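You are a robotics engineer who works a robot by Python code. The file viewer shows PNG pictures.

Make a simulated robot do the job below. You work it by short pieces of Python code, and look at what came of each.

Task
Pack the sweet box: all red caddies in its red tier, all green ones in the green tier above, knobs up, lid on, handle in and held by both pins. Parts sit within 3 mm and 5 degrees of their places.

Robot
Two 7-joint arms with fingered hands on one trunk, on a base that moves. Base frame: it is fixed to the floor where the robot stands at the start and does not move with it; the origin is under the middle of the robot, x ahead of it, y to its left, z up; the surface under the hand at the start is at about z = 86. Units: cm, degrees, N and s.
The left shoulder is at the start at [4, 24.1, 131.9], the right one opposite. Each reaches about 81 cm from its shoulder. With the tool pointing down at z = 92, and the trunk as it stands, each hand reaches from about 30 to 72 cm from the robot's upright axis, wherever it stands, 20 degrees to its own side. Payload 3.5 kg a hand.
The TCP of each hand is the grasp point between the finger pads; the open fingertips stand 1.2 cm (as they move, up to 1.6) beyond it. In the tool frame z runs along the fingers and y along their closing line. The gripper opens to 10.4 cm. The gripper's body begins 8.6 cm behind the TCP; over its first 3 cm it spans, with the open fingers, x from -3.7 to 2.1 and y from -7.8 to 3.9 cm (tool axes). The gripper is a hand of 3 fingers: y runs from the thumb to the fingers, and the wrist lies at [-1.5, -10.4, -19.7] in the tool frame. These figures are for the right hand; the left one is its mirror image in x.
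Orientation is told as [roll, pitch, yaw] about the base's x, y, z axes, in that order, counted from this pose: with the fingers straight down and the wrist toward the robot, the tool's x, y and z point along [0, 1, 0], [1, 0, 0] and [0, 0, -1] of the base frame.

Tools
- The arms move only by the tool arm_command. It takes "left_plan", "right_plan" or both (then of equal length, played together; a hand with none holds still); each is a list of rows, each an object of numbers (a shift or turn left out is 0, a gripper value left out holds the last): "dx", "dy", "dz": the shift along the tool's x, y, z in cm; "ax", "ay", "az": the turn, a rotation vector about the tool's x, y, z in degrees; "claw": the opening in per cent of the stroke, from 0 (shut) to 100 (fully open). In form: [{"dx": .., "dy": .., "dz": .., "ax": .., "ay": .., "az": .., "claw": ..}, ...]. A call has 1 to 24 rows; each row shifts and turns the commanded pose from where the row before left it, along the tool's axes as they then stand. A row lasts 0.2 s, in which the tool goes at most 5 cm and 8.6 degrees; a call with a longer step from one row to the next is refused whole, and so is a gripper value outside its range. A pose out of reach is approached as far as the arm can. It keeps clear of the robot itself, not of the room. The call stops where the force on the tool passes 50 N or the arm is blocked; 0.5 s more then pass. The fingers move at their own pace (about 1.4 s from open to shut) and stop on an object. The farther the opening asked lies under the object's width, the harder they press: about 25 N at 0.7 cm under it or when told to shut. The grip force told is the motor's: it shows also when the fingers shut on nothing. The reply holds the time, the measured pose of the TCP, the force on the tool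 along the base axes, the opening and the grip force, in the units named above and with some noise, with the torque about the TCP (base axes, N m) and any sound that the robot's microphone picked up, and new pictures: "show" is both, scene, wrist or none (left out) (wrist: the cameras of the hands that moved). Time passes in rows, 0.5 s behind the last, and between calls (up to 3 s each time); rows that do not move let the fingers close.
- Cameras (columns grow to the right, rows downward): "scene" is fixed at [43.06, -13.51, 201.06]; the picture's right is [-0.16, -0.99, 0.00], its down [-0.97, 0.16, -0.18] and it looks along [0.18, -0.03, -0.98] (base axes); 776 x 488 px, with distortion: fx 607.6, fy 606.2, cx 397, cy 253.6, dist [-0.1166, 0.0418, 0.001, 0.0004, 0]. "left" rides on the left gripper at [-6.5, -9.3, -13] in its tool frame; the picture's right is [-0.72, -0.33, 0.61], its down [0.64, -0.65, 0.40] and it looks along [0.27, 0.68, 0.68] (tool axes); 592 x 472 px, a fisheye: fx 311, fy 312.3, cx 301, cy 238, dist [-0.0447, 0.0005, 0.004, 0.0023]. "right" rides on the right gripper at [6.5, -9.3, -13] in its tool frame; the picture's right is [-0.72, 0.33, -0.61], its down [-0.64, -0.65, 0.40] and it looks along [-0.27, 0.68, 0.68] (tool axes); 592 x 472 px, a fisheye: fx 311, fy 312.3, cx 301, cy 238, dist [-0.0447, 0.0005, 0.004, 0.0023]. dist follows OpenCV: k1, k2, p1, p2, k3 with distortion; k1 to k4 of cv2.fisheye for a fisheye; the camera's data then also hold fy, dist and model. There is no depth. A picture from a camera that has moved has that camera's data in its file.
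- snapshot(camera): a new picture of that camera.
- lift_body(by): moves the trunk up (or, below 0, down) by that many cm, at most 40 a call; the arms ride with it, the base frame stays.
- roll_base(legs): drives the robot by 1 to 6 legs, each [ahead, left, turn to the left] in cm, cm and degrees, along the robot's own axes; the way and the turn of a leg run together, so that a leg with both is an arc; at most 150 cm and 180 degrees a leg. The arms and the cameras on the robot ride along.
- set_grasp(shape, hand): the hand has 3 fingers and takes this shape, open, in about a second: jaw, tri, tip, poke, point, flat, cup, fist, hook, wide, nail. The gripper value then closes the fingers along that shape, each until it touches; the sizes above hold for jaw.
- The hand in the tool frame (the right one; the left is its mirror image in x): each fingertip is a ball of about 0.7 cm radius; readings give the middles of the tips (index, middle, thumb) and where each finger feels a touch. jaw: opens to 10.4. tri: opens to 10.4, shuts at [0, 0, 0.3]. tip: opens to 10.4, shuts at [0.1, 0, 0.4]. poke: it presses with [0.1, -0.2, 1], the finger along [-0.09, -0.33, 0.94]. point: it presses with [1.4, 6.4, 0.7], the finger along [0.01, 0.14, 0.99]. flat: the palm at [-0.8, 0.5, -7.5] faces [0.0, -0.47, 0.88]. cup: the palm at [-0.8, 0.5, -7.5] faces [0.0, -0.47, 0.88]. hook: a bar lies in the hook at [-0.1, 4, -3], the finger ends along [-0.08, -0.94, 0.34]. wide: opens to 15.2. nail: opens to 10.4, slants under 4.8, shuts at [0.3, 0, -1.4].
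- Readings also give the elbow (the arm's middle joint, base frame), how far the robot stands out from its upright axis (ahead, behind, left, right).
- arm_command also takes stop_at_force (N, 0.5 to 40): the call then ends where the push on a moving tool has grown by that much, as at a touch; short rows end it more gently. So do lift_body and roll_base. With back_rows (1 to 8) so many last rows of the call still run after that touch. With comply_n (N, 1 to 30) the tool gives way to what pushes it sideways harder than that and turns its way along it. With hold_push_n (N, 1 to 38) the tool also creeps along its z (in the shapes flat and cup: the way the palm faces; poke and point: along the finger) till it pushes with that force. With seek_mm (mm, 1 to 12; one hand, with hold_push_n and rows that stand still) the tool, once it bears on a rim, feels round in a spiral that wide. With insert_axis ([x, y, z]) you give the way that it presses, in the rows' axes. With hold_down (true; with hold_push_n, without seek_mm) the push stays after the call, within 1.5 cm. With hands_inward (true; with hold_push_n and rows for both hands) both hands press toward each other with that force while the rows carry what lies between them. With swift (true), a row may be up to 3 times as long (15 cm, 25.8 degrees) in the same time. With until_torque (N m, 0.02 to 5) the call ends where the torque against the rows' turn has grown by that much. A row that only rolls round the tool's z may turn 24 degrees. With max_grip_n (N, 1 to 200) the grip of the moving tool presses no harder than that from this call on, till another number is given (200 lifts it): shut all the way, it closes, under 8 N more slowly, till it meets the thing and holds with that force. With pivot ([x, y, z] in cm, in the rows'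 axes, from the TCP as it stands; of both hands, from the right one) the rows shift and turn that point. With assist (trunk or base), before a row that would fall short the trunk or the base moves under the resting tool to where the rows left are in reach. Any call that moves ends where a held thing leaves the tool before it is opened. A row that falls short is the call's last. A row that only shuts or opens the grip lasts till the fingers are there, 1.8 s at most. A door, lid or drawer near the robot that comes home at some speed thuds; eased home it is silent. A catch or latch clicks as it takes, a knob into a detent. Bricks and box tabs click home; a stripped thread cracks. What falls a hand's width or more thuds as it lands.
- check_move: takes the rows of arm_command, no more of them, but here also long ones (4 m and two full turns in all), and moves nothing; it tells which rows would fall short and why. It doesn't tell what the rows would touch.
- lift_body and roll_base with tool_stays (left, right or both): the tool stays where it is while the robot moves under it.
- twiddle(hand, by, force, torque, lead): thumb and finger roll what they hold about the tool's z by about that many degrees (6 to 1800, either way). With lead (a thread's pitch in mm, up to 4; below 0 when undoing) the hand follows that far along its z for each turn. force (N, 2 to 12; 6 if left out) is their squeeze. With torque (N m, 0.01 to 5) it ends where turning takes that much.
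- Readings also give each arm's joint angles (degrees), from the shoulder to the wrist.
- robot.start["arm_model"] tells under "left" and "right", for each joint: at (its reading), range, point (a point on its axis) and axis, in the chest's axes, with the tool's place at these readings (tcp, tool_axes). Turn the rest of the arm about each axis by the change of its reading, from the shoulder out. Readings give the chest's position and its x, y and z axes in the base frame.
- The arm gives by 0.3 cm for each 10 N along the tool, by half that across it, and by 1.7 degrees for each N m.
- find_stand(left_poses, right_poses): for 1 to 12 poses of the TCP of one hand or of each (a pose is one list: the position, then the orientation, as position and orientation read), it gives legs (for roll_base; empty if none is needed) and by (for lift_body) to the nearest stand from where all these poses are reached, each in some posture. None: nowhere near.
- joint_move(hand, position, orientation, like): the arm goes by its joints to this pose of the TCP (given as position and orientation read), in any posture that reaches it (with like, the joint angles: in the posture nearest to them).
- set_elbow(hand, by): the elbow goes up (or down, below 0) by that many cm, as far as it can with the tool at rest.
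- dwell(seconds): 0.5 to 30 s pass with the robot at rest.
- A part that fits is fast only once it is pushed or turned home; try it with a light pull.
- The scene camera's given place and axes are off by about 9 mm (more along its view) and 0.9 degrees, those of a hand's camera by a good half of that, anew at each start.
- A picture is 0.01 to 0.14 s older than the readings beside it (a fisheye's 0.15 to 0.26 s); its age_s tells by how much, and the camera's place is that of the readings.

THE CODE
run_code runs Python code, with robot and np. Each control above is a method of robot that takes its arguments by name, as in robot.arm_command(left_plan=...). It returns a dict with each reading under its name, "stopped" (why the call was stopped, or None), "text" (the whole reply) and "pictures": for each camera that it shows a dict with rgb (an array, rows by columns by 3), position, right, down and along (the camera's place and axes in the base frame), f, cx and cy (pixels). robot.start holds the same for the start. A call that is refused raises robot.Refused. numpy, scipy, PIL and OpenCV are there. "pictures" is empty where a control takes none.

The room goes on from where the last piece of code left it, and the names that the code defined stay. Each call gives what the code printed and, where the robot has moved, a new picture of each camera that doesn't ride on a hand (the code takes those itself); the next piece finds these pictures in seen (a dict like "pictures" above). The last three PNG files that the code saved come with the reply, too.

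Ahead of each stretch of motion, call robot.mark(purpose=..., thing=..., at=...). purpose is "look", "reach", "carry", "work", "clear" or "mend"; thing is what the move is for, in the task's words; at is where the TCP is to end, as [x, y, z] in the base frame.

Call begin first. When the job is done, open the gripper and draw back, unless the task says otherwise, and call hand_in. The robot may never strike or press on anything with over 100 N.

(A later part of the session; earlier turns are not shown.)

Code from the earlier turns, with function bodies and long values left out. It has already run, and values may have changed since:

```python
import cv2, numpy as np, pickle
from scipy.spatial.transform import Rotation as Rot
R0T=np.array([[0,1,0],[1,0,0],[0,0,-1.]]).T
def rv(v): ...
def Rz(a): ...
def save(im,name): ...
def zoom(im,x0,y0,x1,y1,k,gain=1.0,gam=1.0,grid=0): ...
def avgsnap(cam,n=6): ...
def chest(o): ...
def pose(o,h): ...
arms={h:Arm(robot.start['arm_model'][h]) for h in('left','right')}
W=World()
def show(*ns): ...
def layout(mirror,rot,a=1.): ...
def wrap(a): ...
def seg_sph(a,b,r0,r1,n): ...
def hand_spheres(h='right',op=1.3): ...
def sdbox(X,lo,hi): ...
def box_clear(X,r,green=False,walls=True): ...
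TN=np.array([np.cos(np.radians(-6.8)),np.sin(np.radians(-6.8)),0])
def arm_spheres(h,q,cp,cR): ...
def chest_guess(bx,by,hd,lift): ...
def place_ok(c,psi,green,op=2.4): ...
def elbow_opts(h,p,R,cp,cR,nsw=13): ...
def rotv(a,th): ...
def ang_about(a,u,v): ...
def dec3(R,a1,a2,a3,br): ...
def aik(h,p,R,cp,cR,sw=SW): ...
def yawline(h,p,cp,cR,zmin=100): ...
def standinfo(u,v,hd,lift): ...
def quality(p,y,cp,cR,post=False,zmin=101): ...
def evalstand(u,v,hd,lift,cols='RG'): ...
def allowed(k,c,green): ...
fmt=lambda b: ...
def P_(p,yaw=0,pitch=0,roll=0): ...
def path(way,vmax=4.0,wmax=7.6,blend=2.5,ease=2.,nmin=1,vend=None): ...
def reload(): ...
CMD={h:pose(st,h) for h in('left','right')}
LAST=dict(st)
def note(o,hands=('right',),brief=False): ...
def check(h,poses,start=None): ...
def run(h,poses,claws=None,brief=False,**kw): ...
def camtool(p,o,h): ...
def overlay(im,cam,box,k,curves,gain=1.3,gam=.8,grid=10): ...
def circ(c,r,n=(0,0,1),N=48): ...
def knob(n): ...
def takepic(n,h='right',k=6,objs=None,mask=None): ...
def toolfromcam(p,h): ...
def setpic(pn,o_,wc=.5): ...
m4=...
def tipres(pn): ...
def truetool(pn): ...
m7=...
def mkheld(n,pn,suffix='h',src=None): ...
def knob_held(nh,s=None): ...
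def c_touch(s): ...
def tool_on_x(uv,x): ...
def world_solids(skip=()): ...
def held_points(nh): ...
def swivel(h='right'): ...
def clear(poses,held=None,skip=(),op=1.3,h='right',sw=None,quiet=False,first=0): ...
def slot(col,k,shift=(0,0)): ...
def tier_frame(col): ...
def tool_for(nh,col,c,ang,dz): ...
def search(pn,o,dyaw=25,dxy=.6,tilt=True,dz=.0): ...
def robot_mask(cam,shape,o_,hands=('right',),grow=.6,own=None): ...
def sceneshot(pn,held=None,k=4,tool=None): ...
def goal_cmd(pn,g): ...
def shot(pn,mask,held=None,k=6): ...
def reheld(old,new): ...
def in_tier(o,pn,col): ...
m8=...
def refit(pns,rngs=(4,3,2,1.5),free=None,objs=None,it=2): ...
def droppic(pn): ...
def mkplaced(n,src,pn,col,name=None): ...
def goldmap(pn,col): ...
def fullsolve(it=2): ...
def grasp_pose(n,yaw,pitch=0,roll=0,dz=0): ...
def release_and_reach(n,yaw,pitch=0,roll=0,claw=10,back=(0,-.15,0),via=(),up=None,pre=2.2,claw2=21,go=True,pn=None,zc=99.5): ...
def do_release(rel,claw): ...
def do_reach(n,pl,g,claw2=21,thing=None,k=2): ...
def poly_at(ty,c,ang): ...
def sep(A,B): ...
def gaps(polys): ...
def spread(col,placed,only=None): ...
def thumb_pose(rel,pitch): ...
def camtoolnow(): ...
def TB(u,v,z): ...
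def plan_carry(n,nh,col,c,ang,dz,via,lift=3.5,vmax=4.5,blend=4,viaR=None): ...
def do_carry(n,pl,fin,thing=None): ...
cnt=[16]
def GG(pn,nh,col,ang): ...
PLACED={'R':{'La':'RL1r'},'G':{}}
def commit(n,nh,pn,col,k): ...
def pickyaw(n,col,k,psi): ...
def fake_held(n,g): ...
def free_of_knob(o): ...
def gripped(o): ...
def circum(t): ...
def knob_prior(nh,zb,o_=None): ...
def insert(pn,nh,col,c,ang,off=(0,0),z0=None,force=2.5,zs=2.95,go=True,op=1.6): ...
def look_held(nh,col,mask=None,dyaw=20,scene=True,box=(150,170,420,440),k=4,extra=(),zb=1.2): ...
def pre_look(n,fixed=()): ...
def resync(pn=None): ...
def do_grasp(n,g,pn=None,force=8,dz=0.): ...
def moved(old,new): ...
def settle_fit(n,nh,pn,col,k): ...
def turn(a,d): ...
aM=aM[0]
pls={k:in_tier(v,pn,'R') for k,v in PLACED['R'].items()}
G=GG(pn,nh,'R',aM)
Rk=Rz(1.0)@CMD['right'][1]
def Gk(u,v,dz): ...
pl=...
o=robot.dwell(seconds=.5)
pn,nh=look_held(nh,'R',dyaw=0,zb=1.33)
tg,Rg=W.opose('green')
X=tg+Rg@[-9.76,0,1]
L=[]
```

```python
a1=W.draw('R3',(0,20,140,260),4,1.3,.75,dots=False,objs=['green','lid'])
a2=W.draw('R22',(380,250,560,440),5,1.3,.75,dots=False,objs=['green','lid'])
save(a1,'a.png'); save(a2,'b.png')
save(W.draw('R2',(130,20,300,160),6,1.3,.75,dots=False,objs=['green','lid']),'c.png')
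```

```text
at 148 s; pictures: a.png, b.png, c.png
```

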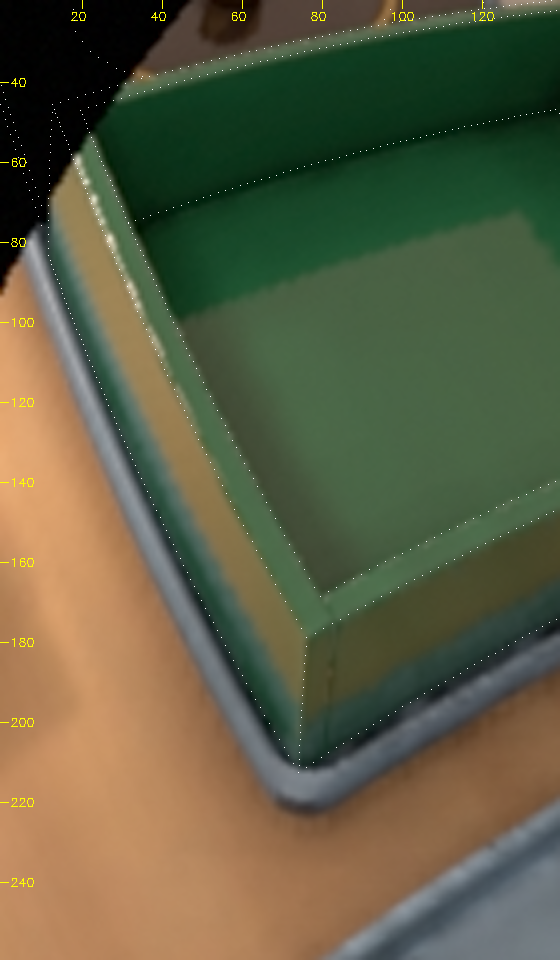

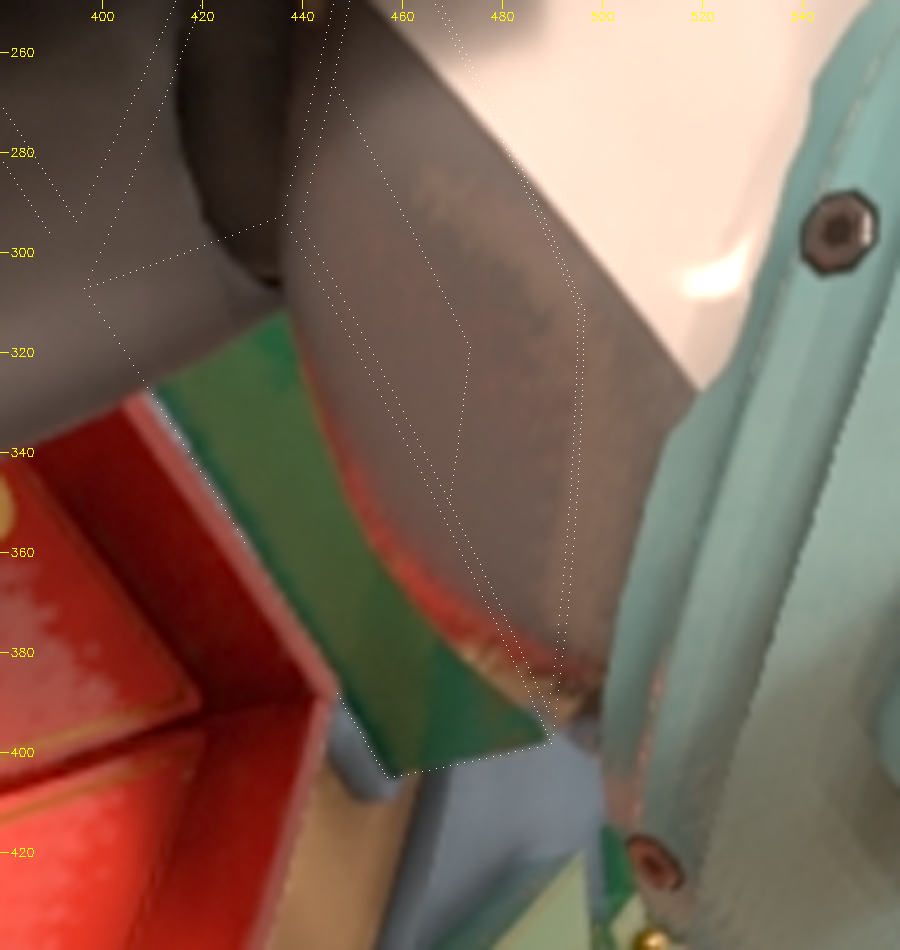

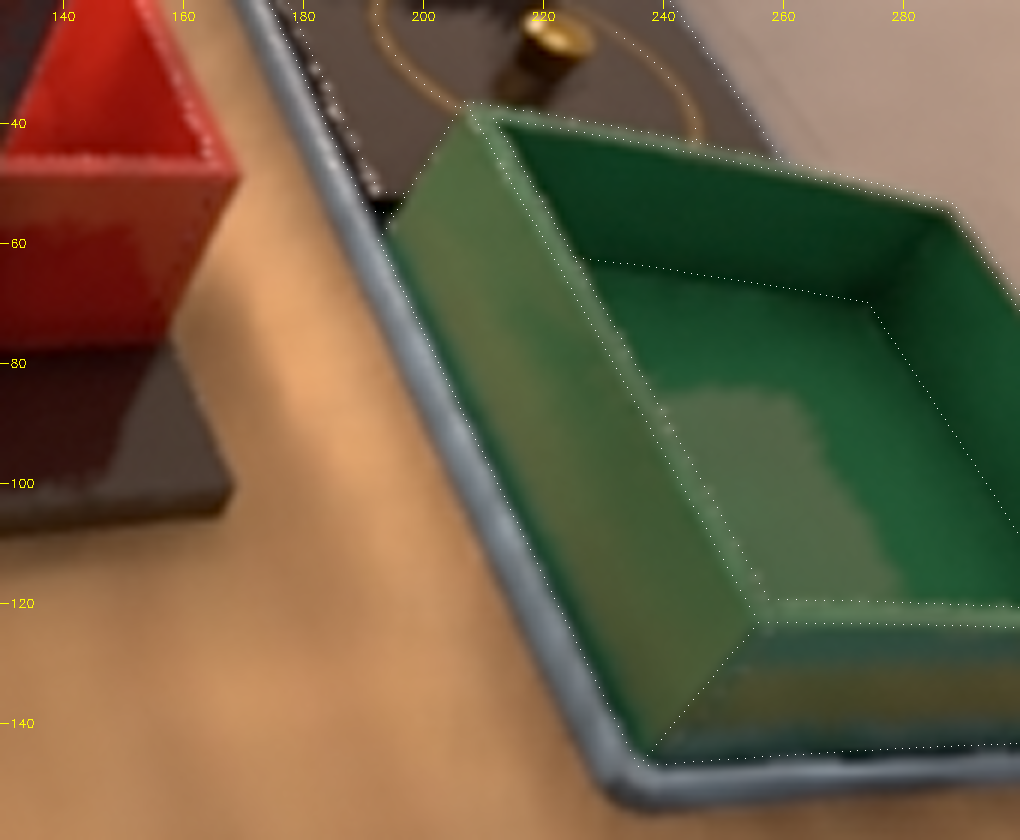

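```python
def wallgrasp(t,R,th,ph,zt=1.8,v=0.):
    """tool pose pinching the near wall of a tier at (t,R); thumb tip centre zt above its foot"""
    Rt_=R@rv([ph,0,0])@rv([0,-th,0])@R0T
    yh=(.7+1.45)/2/np.cos(np.radians(th))
    thumb=t+R@[-9.76-.75,v,zt]
    return thumb-Rt_@np.array([0,-yh,.3]),Rt_
tg,Rg=W.opose('green'); tb,Rb=W.opose('box'); tG=tb+Rb@[0,0,W.v['box'][1]-W.v['green'][0]]
cp,cR_=chest(LAST)
for th in (15,20,25):
  for ph in (0,20,30,40):
    g=wallgrasp(tg,Rg,th,ph); pl_=wallgrasp(tG,Rb,th,ph); hv=(pl_[0]+[0,0,14],pl_[1])
    wr=g[0]+g[1]@[-1.5,-10.4,-19.7]
    s=''
    for nm,q in(('pick',g),('hov',hv),('place',pl_)):
        r=aik('right',*q,cp,cR_,np.array([40,60,80,100.])); s+=' %s %s'%(nm,None if r is None else r[1].max(1).round())
    b=clear([g],None,skip=['green'],op=2.5,quiet=True)
    print(th,ph,'wrist',(Rb.T@(wr-tb)).round(1),{k:v[:2] for k,v in b.items()},s)
```

```text
15 0 wrist [  3.  -15.2  19. ] {'tips': (0.71, 'table'), 'hand': (-1.6, 'box13'), 'arm': (-1.6, 'box13')}  pick [29. 30. 33. 39.] hov [-29. -29. -20.  -6.] place [-15. -16. -10.   1.]
15 20 wrist [  2.7 -20.9  17.4] {'tips': (0.73, 'table'), 'hand': (1.14, 'box10'), 'arm': (3.95, 'box12')}  pick [44. 44. 44. 43.] hov [-23. -22. -13.   0.] place [-5. -7. -3.  5.]
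15 30 wrist [  2.6 -23.4  16. ] {'tips': (0.75, 'table'), 'hand': (1.14, 'box10'), 'arm': (6.5, 'box10')}  pick [43. 43. 43. 41.] hov [-18. -17. -10.   3.] place [ 2. -1.  0.  7.]
15 40 wrist [  2.5 -25.7  14.1] {'tips': (0.78, 'table'), 'hand': (2.27, 'RL1r0'), 'arm': (6.61, 'GSq1')}  pick [42. 42. 42. 29.] hov [-11. -12.  -6.   5.] place [11.  5.  4.  4.]
20 0 wrist [  1.6 -15.1  17.7] {'tips': (0.64, 'table'), 'hand': (-1.83, 'box12'), 'arm': (-1.82, 'box12')}  pick [31. 30. 32. 36.] hov [-27. -30. -23. -10.] place [-14. -18. -13.  -3.]
20 20 wrist [  1.4 -20.4  16.2] {'tips': (0.66, 'table'), 'hand': (0.26, 'box10'), 'arm': (3.43, 'box10')}  pick [43. 43. 43. 42.] hov [-22. -24. -18.  -5.] place [ -5. -10.  -8.  -0.]
20 30 wrist [  1.3 -22.7  14.9] {'tips': (0.69, 'table'), 'hand': (0.17, 'box10'), 'arm': (5.79, 'box10')}  pick [41. 41. 41. 37.] hov [-18. -20. -15.  -3.] place [ 1. -5. -5.  1.]
20 40 wrist [  1.2 -24.8  13.1] {'tips': (0.73, 'table'), 'hand': (1.15, 'box10'), 'arm': (6.29, 'GS20')}  pick [41. 41. 41. 25.] hov [-12. -15. -12.  -2.] place [ 8.  1. -1.  1.]
25 0 wrist [  0.3 -15.1  16.3] {'tips': (0.59, 'table'), 'hand': (-1.88, 'box10'), 'arm': (-1.87, 'box10')}  pick [34. 31. 30. 33.] hov [-25. -30. -26. -14.] place [-13. -19. -16.  -7.]
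25 20 wrist [  0.1 -19.8  14.9] {'tips': (0.61, 'table'), 'hand': (-0.52, 'box10'), 'arm': (2.9, 'box10')}  pick [42. 42. 42. 41.] hov [-21. -26. -22. -10.] place [ -6. -12. -12.  -5.]
25 30 wrist [  0.  -22.   13.6] {'tips': (0.64, 'table'), 'hand': (-0.6, 'box10'), 'arm': (5.04, 'box10')}  pick [41. 41. 41. 33.] hov [-17. -22. -19.  -9.] place [-0. -8. -9. -5.]
25 40 wrist [ -0.1 -23.8  12. ] {'tips': (0.69, 'table'), 'hand': (0.06, 'box10'), 'arm': (6.26, 'GS20')}  pick [41. 41. 40. 21.] hov [-12. -18. -17.  -8.] place [ 6. -3. -7. -4.]
at 148 s; pictures: none, as the robot has not moved
```

```python
print(arms['right'].rng.T)
def best_q(h,q,cp,cR_,sw=np.arange(0,131,10.)):
    r=aik(h,*q,cp,cR_,sw)
    if r is None: return None
    Q,mg,E,w=r; b=np.argmin(np.abs(wrap(Q-np.array(LAST[h+'_joint angles']))).sum(-1),1)
    return Q[np.arange(len(sw)),b],mg[np.arange(len(sw)),b],E,w
bx,by,hd=LAST['robot x, y, heading']
print(chest_guess(bx,by,hd,-14)[0],cp)
th,ph=24,42
g=wallgrasp(tg,Rg,th,ph); pl_=wallgrasp(tG,Rb,th,ph); hv=(pl_[0]+[0,0,14],pl_[1]); hv2=(pl_[0]+[0,0,3]+Rb@[13,0,0],pl_[1])
for back in (0,8):
  for lift in (-14,-5,4,12):
    c_,R_=chest_guess(bx-back*TN[0],by-back*TN[1],hd,lift)
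    print('back',back,'lift',lift)
    for nm,q in(('pick',g),('hov',hv),('hov2',hv2),('place',pl_)):
        r=best_q('right',q,c_,R_)
        if r is None: print('  ',nm,None); continue
        i=np.argmax(r[1]); print('  ',nm,r[1].round(),'best',r[0][i].round(),'elbow',r[2][i].round())
```

```text
[[ -66.  -23. -147.    2. -164. -115. -172.]
 [ 170.  147.  147.  144.  164.  115.  172.]]
[ 18.03  -2.38 117.89] [ 17.46  -2.64 118.57]
back 0 lift -14
   pick [24. 31. 39. 39. 39. 39. 39. 39. 39. 29. 20. 11.  2. -8.] best [ 21.  16.  -9. 105.  -8. -50.  73.] elbow [ 40. -28.  90.]
   hov [  2.   5.  -2.  -8. -13. -17. -19. -19. -17. -13.  -8.  -2.  -7.  -3.] best [  34.  -16.  -52.  136.  -50. -110.   66.] elbow [37. -9. 92.]
   hov2 [16. 23. 24. 24. 24. 21. 19. 18. 18. 18. 16.  7. -1. -7.] best [ 32.   7. -40. 120. -29. -83.  87.] elbow [ 42. -20.  91.]
   place [15. 15. 15. 11.  5.  0. -3. -6. -7. -7. -5. -5.  3.  8.] best [ 11.  -2. -53. 129. -54. -83.  86.] elbow [ 30. -20.  88.]
back 0 lift -5
   pick [24. 30. 37. 43. 49. 54. 46. 37. 28. 19. 11.  3. -5. -3.] best [ 27.  31. -38.  84. -24. -39. 116.] elbow [ 43. -33. 103.]
   hov [14. 15. 14.  9.  3. -1. -4. -5. -5. -4. -1. -3. -4.  4.] best [ 20.  -4. -52. 129. -46. -94.  83.] elbow [ 34. -17.  98.]
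   hov2 [18. 25. 31. 37. 39. 36. 34. 31. 28. 20. 12.  3. -5. -3.] best [ 34.  18. -56. 105. -27. -75. 112.] elbow [ 44. -26. 102.]
   place [25. 29. 31. 27. 21. 16. 12.  9.  7.  5. -3. -4.  4.  4.] best [ 17.  11. -62. 113. -48. -82. 112.] elbow [ 35. -25.  98.]
back 0 lift 4
   pick [24. 29. 33. 37. 32. 25. 19. 13.  7.  1. -4. -6.  0.  6.] best [ 26.  14. -24.  52. -58. -18. 133.] elbow [ 40. -26. 110.]
   hov [20. 25. 27. 25. 19. 15. 11.  9.  7.  6.  3. -6. -2.  6.] best [ 17.   7. -57. 117. -43. -85. 103.] elbow [ 34. -23. 107.]
   hov2 [18. 24. 29. 34. 38. 41. 34. 27. 20. 13.  6. -1. -8. -1.] best [ 35.  18. -67.  85. -32. -64. 131.] elbow [ 43. -26. 112.]
   place [23. 28. 32. 35. 35. 29. 23. 17. 10.  2. -5. -3.  4. -3.] best [ 25.  14. -78.  93. -43. -79. 137.] elbow [ 38. -25. 109.]
back 0 lift 12
   pick None
   hov [21. 26. 31. 35. 32. 28. 24. 20. 16.  8.  0. -8. -0.  3.] best [ 18.  12. -65. 102. -43. -78. 121.] elbow [ 34. -26. 116.]
   hov2 [16. 20. 24. 27. 30. 25. 21. 15. 10.  5. -1. -6. -4.  1.] best [ 27.   7. -59.  59. -49. -48. 142.] elbow [ 37. -22. 118.]
   place [19. 23. 26. 25. 22. 17. 13.  8.  2. -3. -7. -1.  0. -8.] best [ 11.   3. -59.  69. -63. -57. 143.] elbow [ 29. -23. 115.]
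back 8 lift -14
   pick [27. 33. 40. 46. 52. 58. 58. 53. 43. 33. 23. 13.  3. -6.] best [ 41.  35. -33.  86.  -4. -43.  98.] elbow [ 41. -32.  97.]
   hov [ 6. 13.  8.  4.  0. -2. -2. -2.  0.  3.  8. 11.  3. -4.] best [  39.  -10.  -37.  131.  -36. -102.   67.] elbow [ 33. -10.  93.]
   hov2 [16. 23. 30. 35. 35. 35. 34. 34. 34. 30. 22. 14.  5. -3.] best [ 41.  14. -37. 109. -17. -76.  91.] elbow [ 39. -21.  94.]
   place [19. 20. 20. 20. 20. 16. 13. 11. 10.  9.  9.  0. -7.  1.] best [ 20.   3. -42. 124. -39. -80.  86.] elbow [ 28. -19.  88.]
back 8 lift -5
   pick [27. 32. 37. 41. 46. 50. 47. 37. 27. 18. 10.  1. -7. -1.] best [ 40.  27. -39.  60. -21. -26. 114.] elbow [ 39. -28. 105.]
   hov [14. 21. 21. 21. 17. 14. 12. 11. 11. 12. 14.  6. -2. -6.] best [ 24.  -2. -38. 123. -35. -85.  79.] elbow [ 28. -17.  99.]
   hov2 [17. 24. 30. 36. 41. 45. 48. 40. 32. 25. 17.  9.  1. -7.] best [ 51.  25. -67.  93. -15. -67. 124.] elbow [ 42. -26. 108.]
   place [21. 28. 33. 36. 36. 31. 28. 24. 22. 14.  6. -3. -5.  3.] best [ 24.  15. -55. 108. -38. -74. 112.] elbow [ 31. -25.  99.]
back 8 lift 4
   pick None
   hov [18. 24. 30. 34. 33. 29. 26. 24. 22. 19. 11.  2. -6. -2.] best [ 25.  13. -51. 110. -32. -78. 105.] elbow [ 31. -24. 109.]
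   hov2 [17. 22. 27. 31. 35. 38. 37. 30. 23. 16. 10.  3. -4. -5.] best [ 39.  15. -59.  70. -30. -50. 129.] elbow [ 36. -23. 113.]
   place [20. 26. 30. 34. 38. 34. 28. 21. 15.  8.  1. -6. -3.  1.] best [ 25.  15. -65.  86. -41. -65. 132.] elbow [ 30. -25. 109.]
back 8 lift 12
   pick None
   hov [19. 24. 30. 34. 38. 41. 36. 29. 22. 14.  7. -1. -7.  0.] best [ 33.  18. -70.  94. -30. -73. 129.] elbow [ 33. -25. 120.]
   hov2 [14. 17. 19. 21. 19. 16. 13.  9.  6.  2. -2. -6. -5. -1.] best [ 35.  -2. -42.  33. -67. -29. 150.] elbow [ 32. -16. 121.]
   place [16. 20. 24. 27. 23. 19. 15. 10.  5.  0. -5. -5. -0. -1.] best [ 19.   4. -56.  59. -59. -49. 145.] elbow [ 26. -21. 116.]
at 148 s; pictures: none, as the robot has not moved
```

```python
def fine_fingers(op):
    yf=yt=.8+op/2; out={}
    for nm,x0,x1,dy in(('idx',.9,.9,1.05),('mid',-.95,-1.5,1.4)):
        dip=(x0,.1+yf*.92+dy,-.9); pip=((x0+x1)/2,1.1+yf*.7+dy,-3.2)
        out[nm+'tip']=np.array([(x0,yf,.42,.72)]); out[nm]=np.array(seg_sph(dip,pip,.88,.98,10)+seg_sph(pip,(x1,3,-8),.98,1.1,20))
    out['thumbtip']=np.array([(0,-yt,.3,.75)])
    return out
def green_d(X,t,R):
    Y=(X[:,:3]-t)@R; return (sdbox(Y,[-9.76,-9.76,.46],[-9.07,9.76,5.65])-X[:,3]).min().round(2)
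for ph in(40,45):
  for th in (16,19,22,25):
    g=wallgrasp(tg,Rg,th,ph,2.0); op=2*((.7+1.45)/2/np.cos(np.radians(th))-.8)
    F=fine_fingers(op); b=clear([g],None,skip=['green'],op=2.6,quiet=True); H=hand_spheres('right',2.6); H=H[H[:,2]<-7]
    print(ph,th,round(op,2),{k:float(green_d(np.c_[g[0]+v[:,:3]@g[1].T,v[:,3]],tg,Rg)) for k,v in F.items()},'palm',green_d(np.c_[g[0]+H[:,:3]@g[1].T,H[:,3]],tg,Rg),{k:v[:2] for k,v in b.items()},'cam',(Rb.T@(g[0]+g[1]@[6.5,-9.3,-13]-tb)).round(1))
p=avgsnap('scene',4); save(zoom(p['rgb'],160,260,300,410,7,1.4,.8,10),'a.png')
```

```text
40 16 0.64 {'idxtip': 0.02, 'idx': 0.51, 'midtip': 0.02, 'mid': 0.21, 'thumbtip': -0.0} palm 1.02 {'tips': (0.96, 'table'), 'hand': (2.05, 'box10'), 'arm': (6.83, 'GSq1')} cam [  5.6 -15.6  14.5]
40 19 0.67 {'idxtip': 0.03, 'idx': 0.33, 'midtip': 0.03, 'mid': -0.02, 'thumbtip': -0.0} palm 1.17 {'tips': (0.92, 'table'), 'hand': (1.37, 'box10'), 'arm': (6.47, 'GS20')} cam [  5.1 -15.2  14. ]
40 22 0.72 {'idxtip': 0.03, 'idx': 0.17, 'midtip': 0.03, 'mid': -0.23, 'thumbtip': -0.0} palm 1.35 {'tips': (0.89, 'table'), 'hand': (0.71, 'box10'), 'arm': (6.66, 'GSq1')} cam [  4.6 -14.7  13.6]
40 25 0.77 {'idxtip': 0.04, 'idx': 0.01, 'midtip': 0.04, 'mid': -0.41, 'thumbtip': -0.0} palm 1.45 {'tips': (0.87, 'table'), 'hand': (0.06, 'box10'), 'arm': (6.35, 'GS20')} cam [  4.2 -14.3  13.1]
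45 16 0.64 {'idxtip': 0.02, 'idx': 0.45, 'midtip': 0.02, 'mid': -0.03, 'thumbtip': -0.0} palm 0.45 {'tips': (0.97, 'table'), 'hand': (2.15, 'RL1r0'), 'arm': (5.98, 'GS20')} cam [  5.5 -16.6  14.3]
45 19 0.67 {'idxtip': 0.03, 'idx': 0.28, 'midtip': 0.03, 'mid': -0.29, 'thumbtip': -0.0} palm 0.62 {'tips': (0.94, 'table'), 'hand': (2.2, 'RL1r0'), 'arm': (5.43, 'GS20')} cam [  5.  -16.2  13.9]
45 22 0.72 {'idxtip': 0.03, 'idx': 0.13, 'midtip': 0.03, 'mid': -0.52, 'thumbtip': -0.0} palm 0.73 {'tips': (0.92, 'table'), 'hand': (1.55, 'box10'), 'arm': (6.04, 'GS20')} cam [  4.6 -15.7  13.4]
45 25 0.77 {'idxtip': 0.04, 'idx': -0.03, 'midtip': 0.04, 'mid': -0.72, 'thumbtip': -0.0} palm 0.82 {'tips': (0.89, 'table'), 'hand': (0.89, 'box10'), 'arm': (5.81, 'GS20')} cam [  4.1 -15.2  13. ]
at 148 s; pictures: a.png
```

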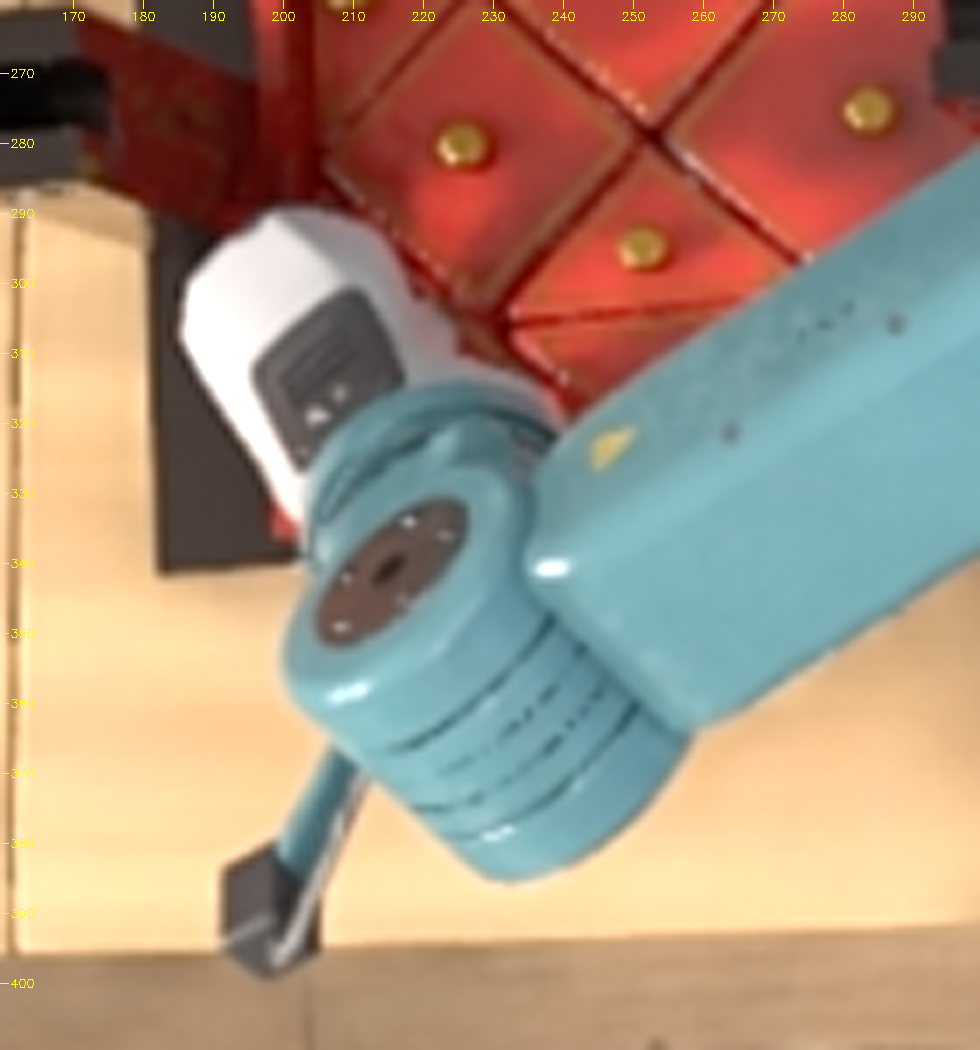

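```python
resync(pn)
TH,PH,ZT=18,40,2.0
gT=wallgrasp(tg,Rg,TH,PH,ZT); p0,R0_=CMD['right']; p1=p0+R0_@[0,0,-.08]
# approach direction: in the wall's plane, straight down
pre=(gT[0]+[0,0,5.6],gT[1])
Rmid=Rot.from_matrix([R0_,wallgrasp(tg,Rg,5,12)[1]]).mean([.35,.65]).as_matrix()
way=[(p1,R0_),(p1+[0,0,4.5],R0_),(TB(-4,4,101),None),(TB(7,-1.5,103.5),Rmid),(TB(17,-11,103),wallgrasp(tg,Rg,12,35)[1]),(pre[0]+[0,0,3],gT[1]),pre]
plT=path(way,blend=3,vmax=4.5,wmax=8); print(len(plT))
for i,q in enumerate(plT):
    b=clear([q],None,op=1.7 if i<3 else 2.8,quiet=True); print(i,(Rb.T@(q[0]-tb)).round(1),{k:v[:2] for k,v in b.items()})
check('right',plT+[gT])
c=W.cam('S39'); H=hand_spheres('right',None); p,R=pose(LAST,'right'); X=p+H[:,:3]@R.T
save(overlay(W.pic['S39']['im'],c,(160,260,300,410),7,[(circ(x,r,x-c.t),(255,255,0)) for x,r in zip(X[-12:],H[-12:,3])]),'a.png')
```

```text
resync [-0.07 -0.01  0.04]
13
0 [-6.2  6.1  6.6] {'tips': (0.1, 'RMp1'), 'hand': (1.34, 'box6'), 'arm': (7.4, 'box13')}
1 [-5.9  5.8 10. ] {'tips': (1.52, 'box6'), 'hand': (1.29, 'box6'), 'arm': (9.44, 'box13')}
2 [-4.2  4.3 13.7] {'tips': (2.62, 'box6'), 'hand': (2.51, 'box7'), 'arm': (11.73, 'box13')}
3 [-0.6  2.3 15.3] {'tips': (4.82, 'box8'), 'hand': (4.78, 'box8'), 'arm': (12.28, 'box13')}
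4 [ 3.4  0.3 16.2] {'tips': (8.04, 'box6'), 'hand': (8.05, 'box11'), 'arm': (12.35, 'box13')}
5 [ 7.1 -1.8 16.9] {'tips': (6.52, 'box12'), 'hand': (6.47, 'box12'), 'arm': (12.43, 'box11')}
6 [ 9.7 -4.  16.9] {'tips': (5.46, 'box12'), 'hand': (5.09, 'box12'), 'arm': (11.43, 'box11')}
7 [12.1 -6.4 16.8] {'tips': (5.9, 'box12'), 'hand': (5.23, 'box12'), 'arm': (10.24, 'box11')}
8 [14.6 -8.7 16.7] {'tips': (7.69, 'box12'), 'hand': (6.59, 'box13'), 'arm': (9.73, 'box13')}
9 [ 16.7 -11.   16. ] {'tips': (8.89, 'green0'), 'hand': (7.23, 'box13'), 'arm': (9.48, 'box13')}
10 [ 17.8 -13.7  12.6] {'tips': (5.55, 'green0'), 'hand': (5.08, 'box13'), 'arm': (8.53, 'box13')}
11 [ 18.1 -14.7   9.5] {'tips': (2.5, 'green0'), 'hand': (2.61, 'box13'), 'arm': (8.32, 'box13')}
12 [ 18.1 -14.7   8.4] {'tips': (1.62, 'green0'), 'hand': (2.01, 'box12'), 'arm': (8.25, 'box12')}
check: every row is in reach
at 148 s; pictures: scene, a.png
```

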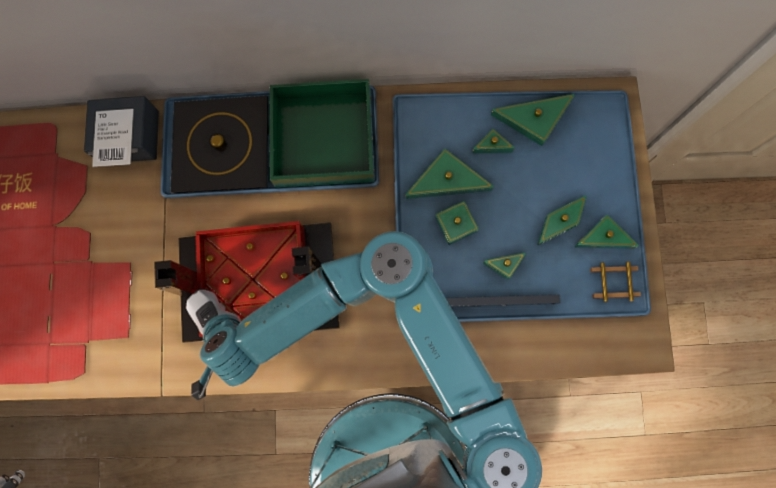

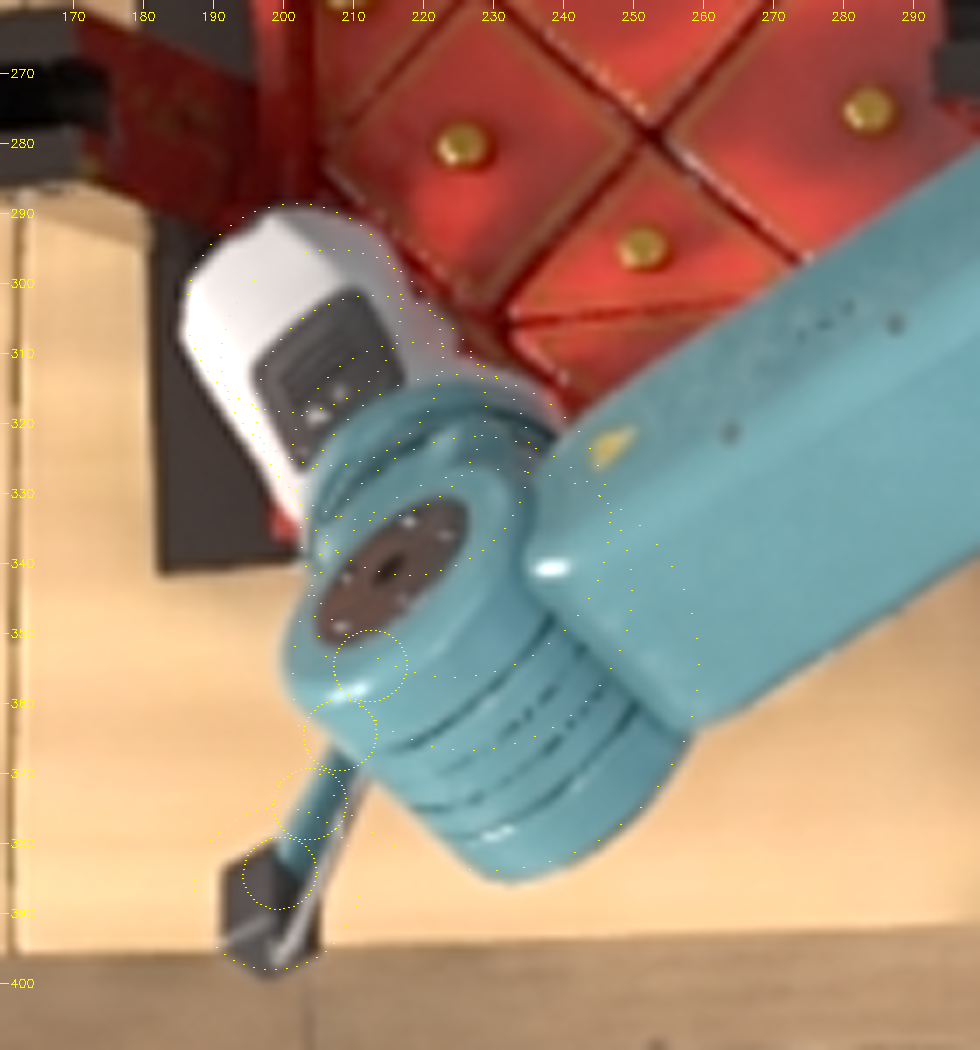

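```python
o=do_release([None,(p1,R0_)],15); print(free_of_knob(o))
if free_of_knob(o):
    robot.mark(purpose='reach',thing='green tier',at=[float(x) for x in gT[0]])
    o=run('right',plT+[plT[-1]]*2,[None]*2+[27]*len(plT))
    cnt[0]+=1; pn='R%d'%cnt[0]; shot(pn,m4); W.sg['pic:'+pn][:]=.15
    refit([pn],(4,2.5,1.5),free=['pic:'+pn]); show('pic:'+pn)
    save(W.draw(pn,None,2,1.3,.75),'a.png')
    sn='S%d'%cnt[0]; sceneshot(sn); save(W.draw(sn,(150,70,420,350),4,1.4,.75,dots=False),'b.png')
```

```text
right t 149.6 pos [58.04 17.51 91.84] ori [-1.0, -1.2, 29.9] err [-0.02 -0.04 -0.09] [0.02 0.01 0.02] F [-0.1, 0.3, -0.4] T [0.0, -0.03, 0.0] open 1.51 grip 0.2
   q [94.4, 10.6, -98.6, 100.5, 45.9, -79.7, 89.0] elbow [57.12, -14.97, 115.7] tips [[0.88, 1.44, 0.4], [-0.87, 1.54, 0.39], [0.05, -1.61, 0.2]]
    right joints allow a turn about the tool's z of : [90.0, -140.0]
True
right t 152.7 pos [80.74 -4.94 94.75] ori [41.5, -13.6, -18.6] err [ 0.02  0.11 -0.04] [0.1  0.06 0.09] F [0.1, 0.2, 0.5] T [-0.01, 0.04, -0.01] open 2.67 grip 0.0
   q [75.0, 57.2, -85.0, 108.1, 8.3, -55.5, 129.9] elbow [53.39, -39.63, 111.4] tips [[0.89, 2.17, 0.43], [-0.85, 2.11, 0.34], [-0.04, -2.17, 0.25]]
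    left_mean force : [-0.01, 0.13, -0.24]
    right_mean force : [-0.03, 0.03, -0.2]
    right joints allow a turn about the tool's z of : [120.0, -60.0]
pic:R40 [-0.09 -0.06 -0.06  0.13  0.07 -0.12] +- [0.02 0.03 0.02 0.05 0.05 0.03]
at 153 s; pictures: scene, a.png, b.png
```

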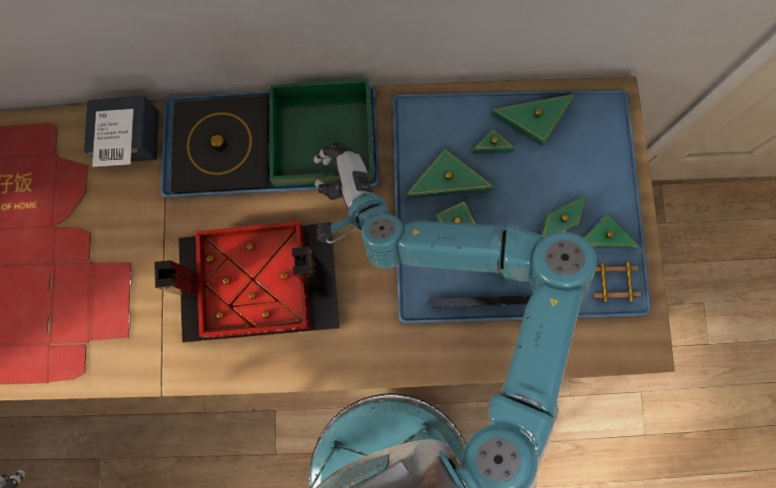

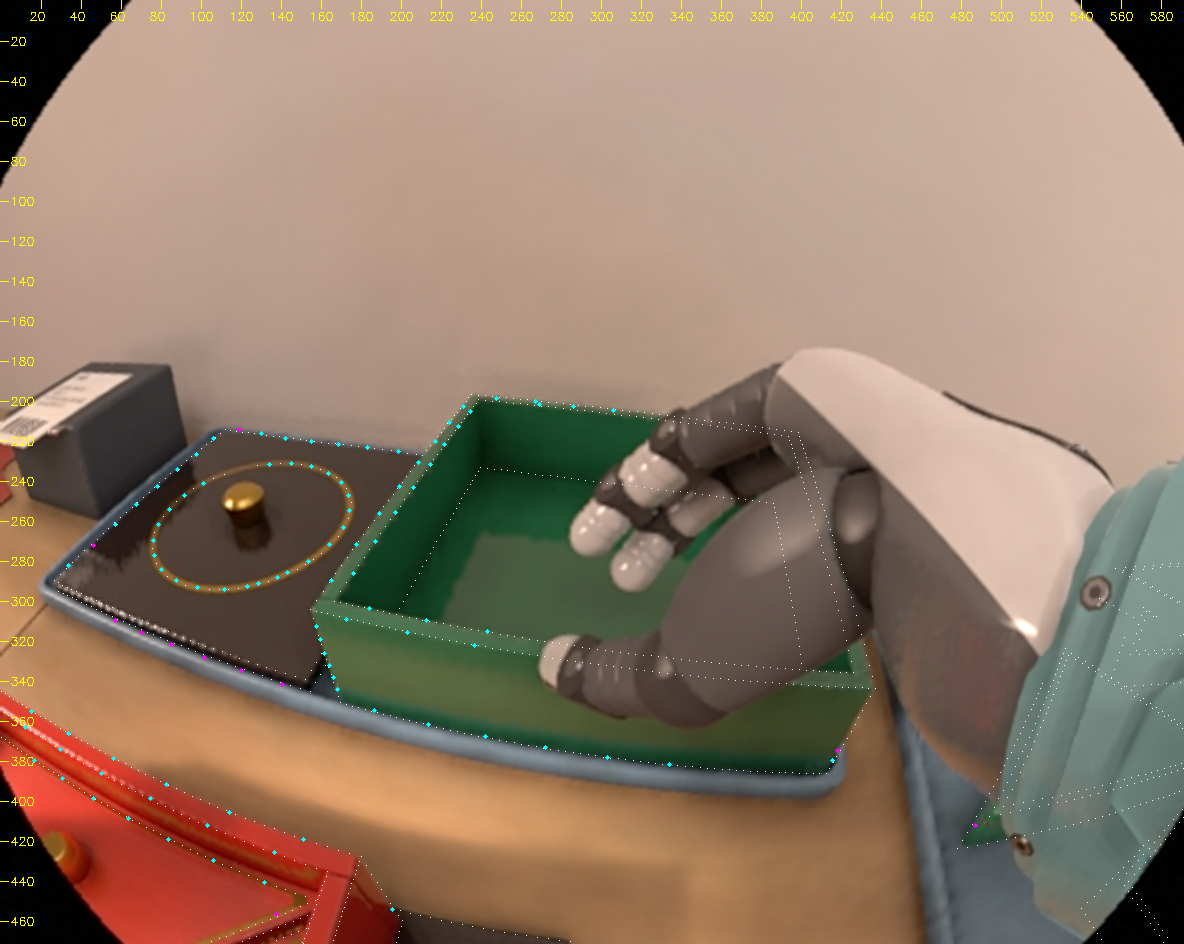

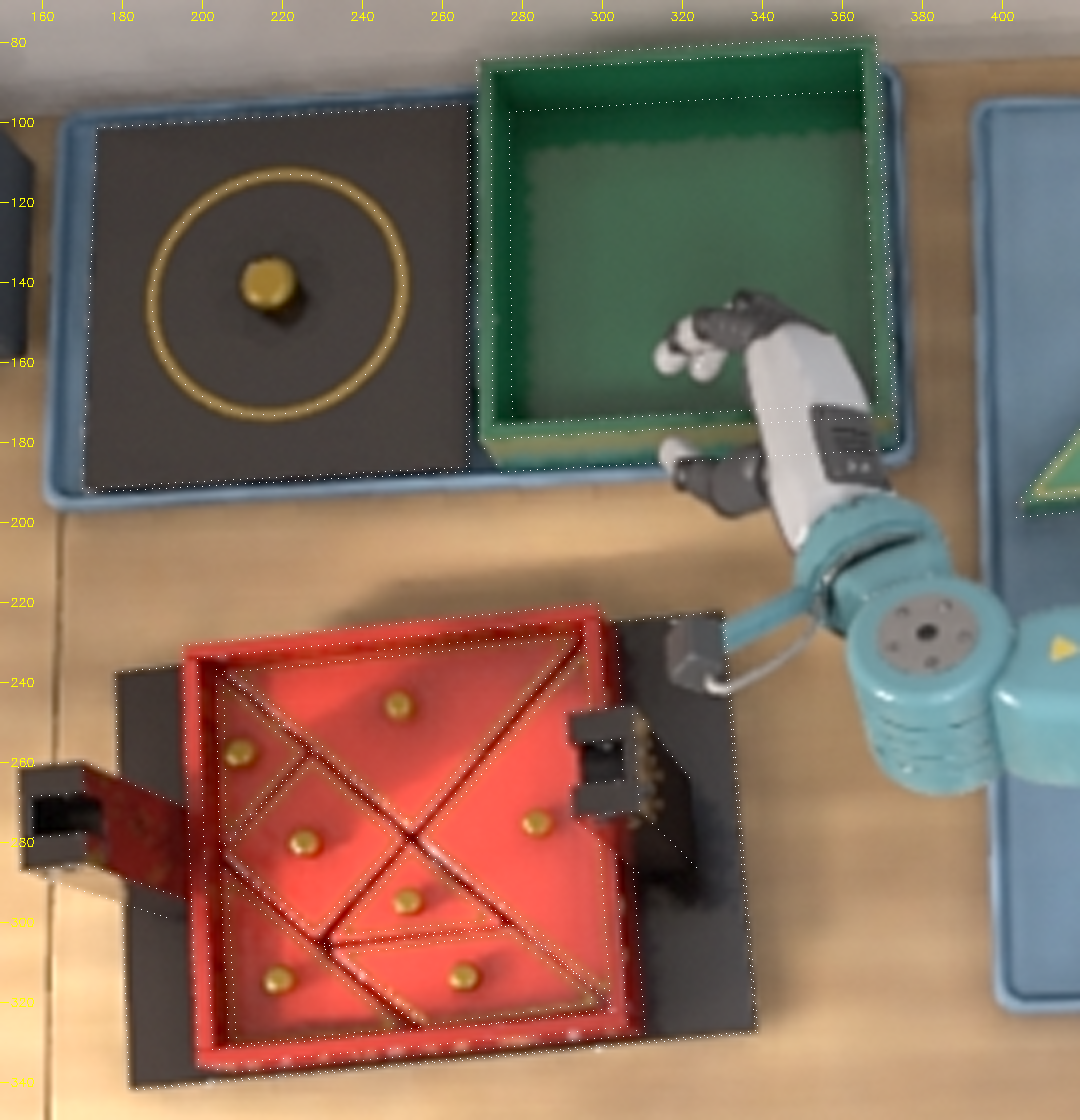

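```python
sceneshot('S40b',k=10)
for k,f in PLACED['R'].items():
    for kk in [kk for kk in W.obs if kk[1]==f]: del W.obs[kk]
    W.obj[f]['fine']=True
    refit(['S40b'],(2,1.3,1.),free=['pose:'+f],objs=[f]); t,y,_=in_tier(f,'S40b','R'); c,a=slot('R',k)
    print(k,f,'dev',(t[:2]-c).round(2),np.linalg.norm(t[:2]-c).round(2),'deg',min(abs(wrap(y-np.array(a)))).round(1),len(W.obs[('S40b',f)]['e']))
save(W.draw('S40b',(185,210,320,345),8,1.4,.75,dots=False),'a.png')
refit([pn],(1.5,1.3),free=['pic:'+pn,'pose:green','green','pose:lid']); show('pic:'+pn,'pose:green','green','pose:lid')
tg,Rg=W.opose('green'); tp,tR=truetool(pn)
print('tips in green frame',(tp+np.array(LAST['right_fingertips'])@tR.T-tg)@Rg)
gT=wallgrasp(tg,Rg,TH,PH,ZT); print(gT[0]-tp, np.degrees(Rot.from_matrix(gT[1]@tR.T).as_rotvec()))
save(W.draw(pn,(70,190,200,350),7,1.3,.75,dots=False),'b.png')
```

```text
La RL1r dev [ 0.17 -0.06] 0.18 deg 0.0 43
Lb RL2p dev [ 0.04 -0.17] 0.17 deg 0.1 34
Se RS2s dev [0.14 0.05] 0.15 deg 1.0 12
Q RSqq dev [0.13 0.13] 0.18 deg 1.5 19
Sc RS1p dev [-0.03  0.05] 0.05 deg 0.3 17
P RPp dev [ 0.05 -0.09] 0.1 deg 1.6 27
M RMp dev [-0.11  0.11] 0.16 deg 0.1 18
pic:R40 [-0.06 -0.06 -0.06  0.15  0.03 -0.15] +- [0.02 0.03 0.02 0.05 0.04 0.04]
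pose:green [90.23 -5.78  0.   -6.86  0.    0.  ] +- [0.01 0.   0.   0.03 0.   0.  ]
green [0.48 5.64 1.1 ] +- [0.01 0.   0.2 ]
pose:lid [92.82 14.95  0.   -7.44  0.    0.  ] +- [0.   0.   0.   0.05 0.   0.  ]
tips in green frame [[ -7.29   0.19   8.96]
 [ -7.37  -1.19   7.89]
 [-11.48   0.22   7.46]]
[-0.05 -0.07 -5.7 ] [-0.04  0.04 -0.14]
at 153 s; pictures: a.png, b.png
```

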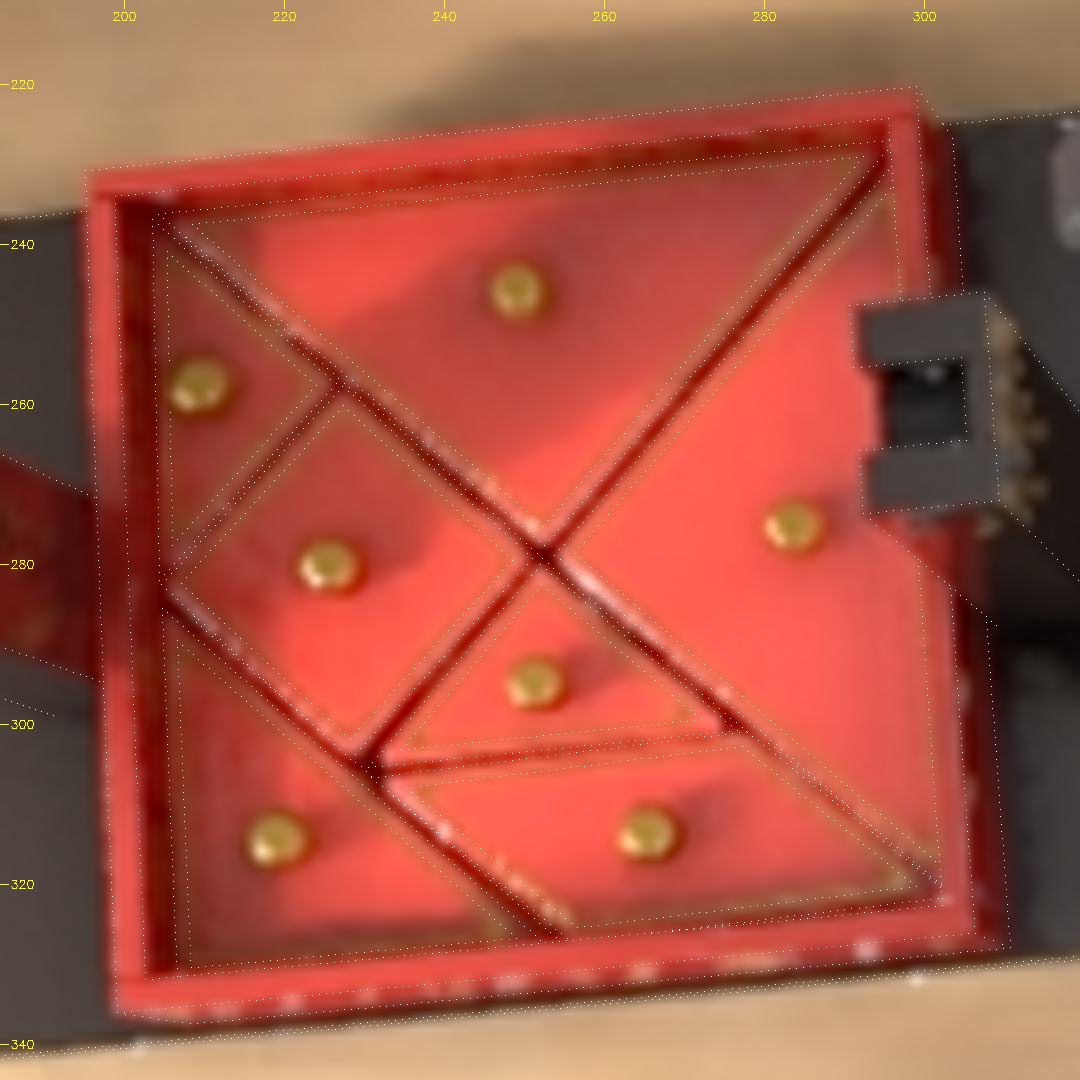

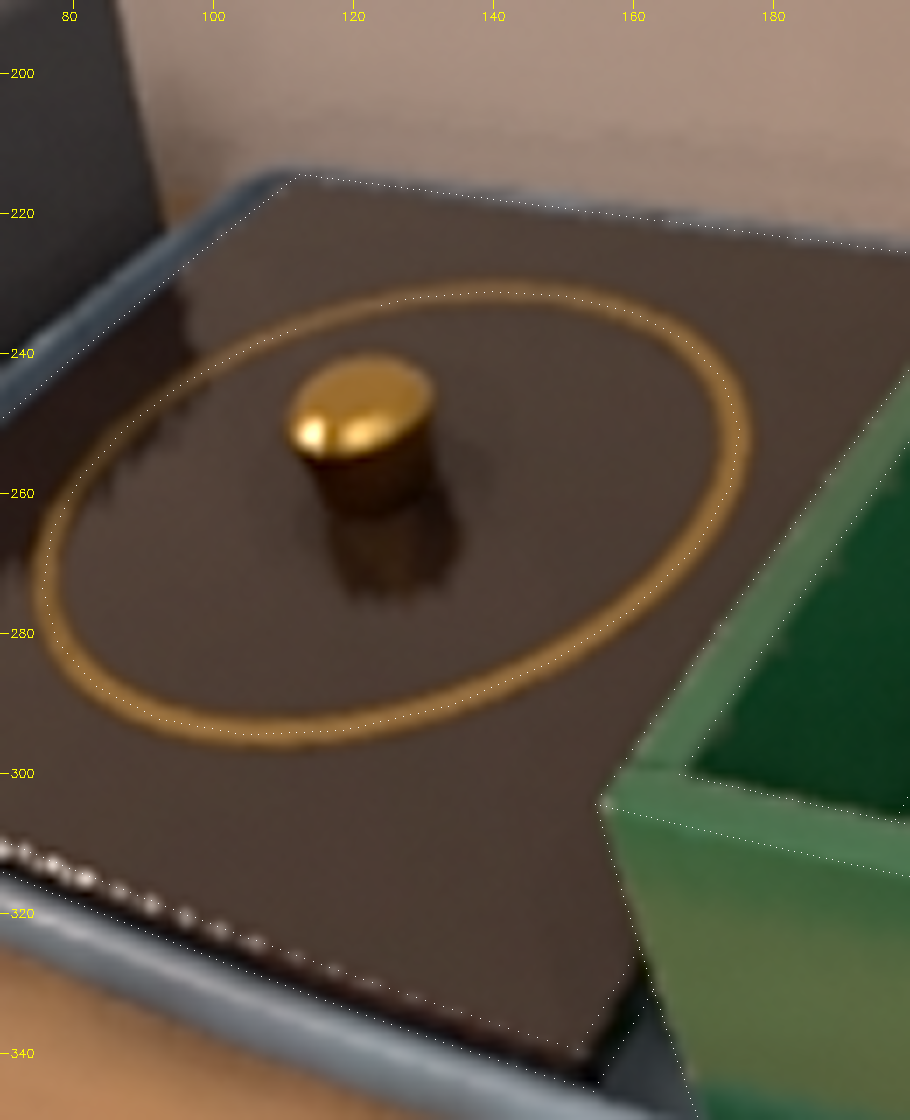

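```python
gc=goal_cmd(pn,gT); p0,R0_=CMD['right']
pl=path([(p0,R0_),gc],vmax=1.2,ease=1.5); print(len(pl))
o=run('right',pl,stop_at_force=4)
if not o['stopped']:
    o=run('right',[CMD['right']]*3,[0,0,0],max_grip_n=200)
    cnt[0]+=1; pn='R%d'%cnt[0]; shot(pn,m7|m8)
    save(W.draw(pn,None,2,1.3,.75),'a.png')
```

```text
7
right t 155.5 pos [80.56 -5.05 89.15] ori [41.5, -13.7, -18.6] err [-0.11  0.07  0.06] [ 0.11 -0.07  0.23] F [0.4, 0.2, -0.1] T [-0.01, -0.04, -0.05] open 2.67 grip 0.1
   q [68.9, 54.4, -86.6, 102.5, -0.8, -52.1, 136.3] elbow [53.29, -38.8, 108.68] tips [[0.89, 2.17, 0.43], [-0.85, 2.11, 0.34], [-0.04, -2.17, 0.25]]
    right joints allow a turn about the tool's z of : [180.0, -50.0]
right t 157.5 pos [80.66 -5.11 89.1 ] ori [41.4, -13.6, -18.5] err [-0.01  0.01  0.01] [0.05 0.06 0.31] F [-0.2, 0.7, -1.0] T [0.0, 0.02, 0.04] open 0.59 grip 25.1
   q [68.8, 54.4, -86.6, 102.4, -0.8, -52.0, 136.4] elbow [53.29, -38.8, 108.68] tips [[0.85, 0.89, 0.35], [-0.77, 1.05, 0.26], [-0.01, -0.64, 0.23]]
    left_mean force : [-0.01, 0.1, 0.11]
    right_mean force : [0.05, 0.2, 0.14]
    right_touch : [[0.77, 0.53, 0.21], [-0.79, 0.48, 0.22], [0.01, -0.18, 0.21]]
    right joints allow a turn about the tool's z of : [180.0, -50.0]
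at 158 s; pictures: scene, a.png
```

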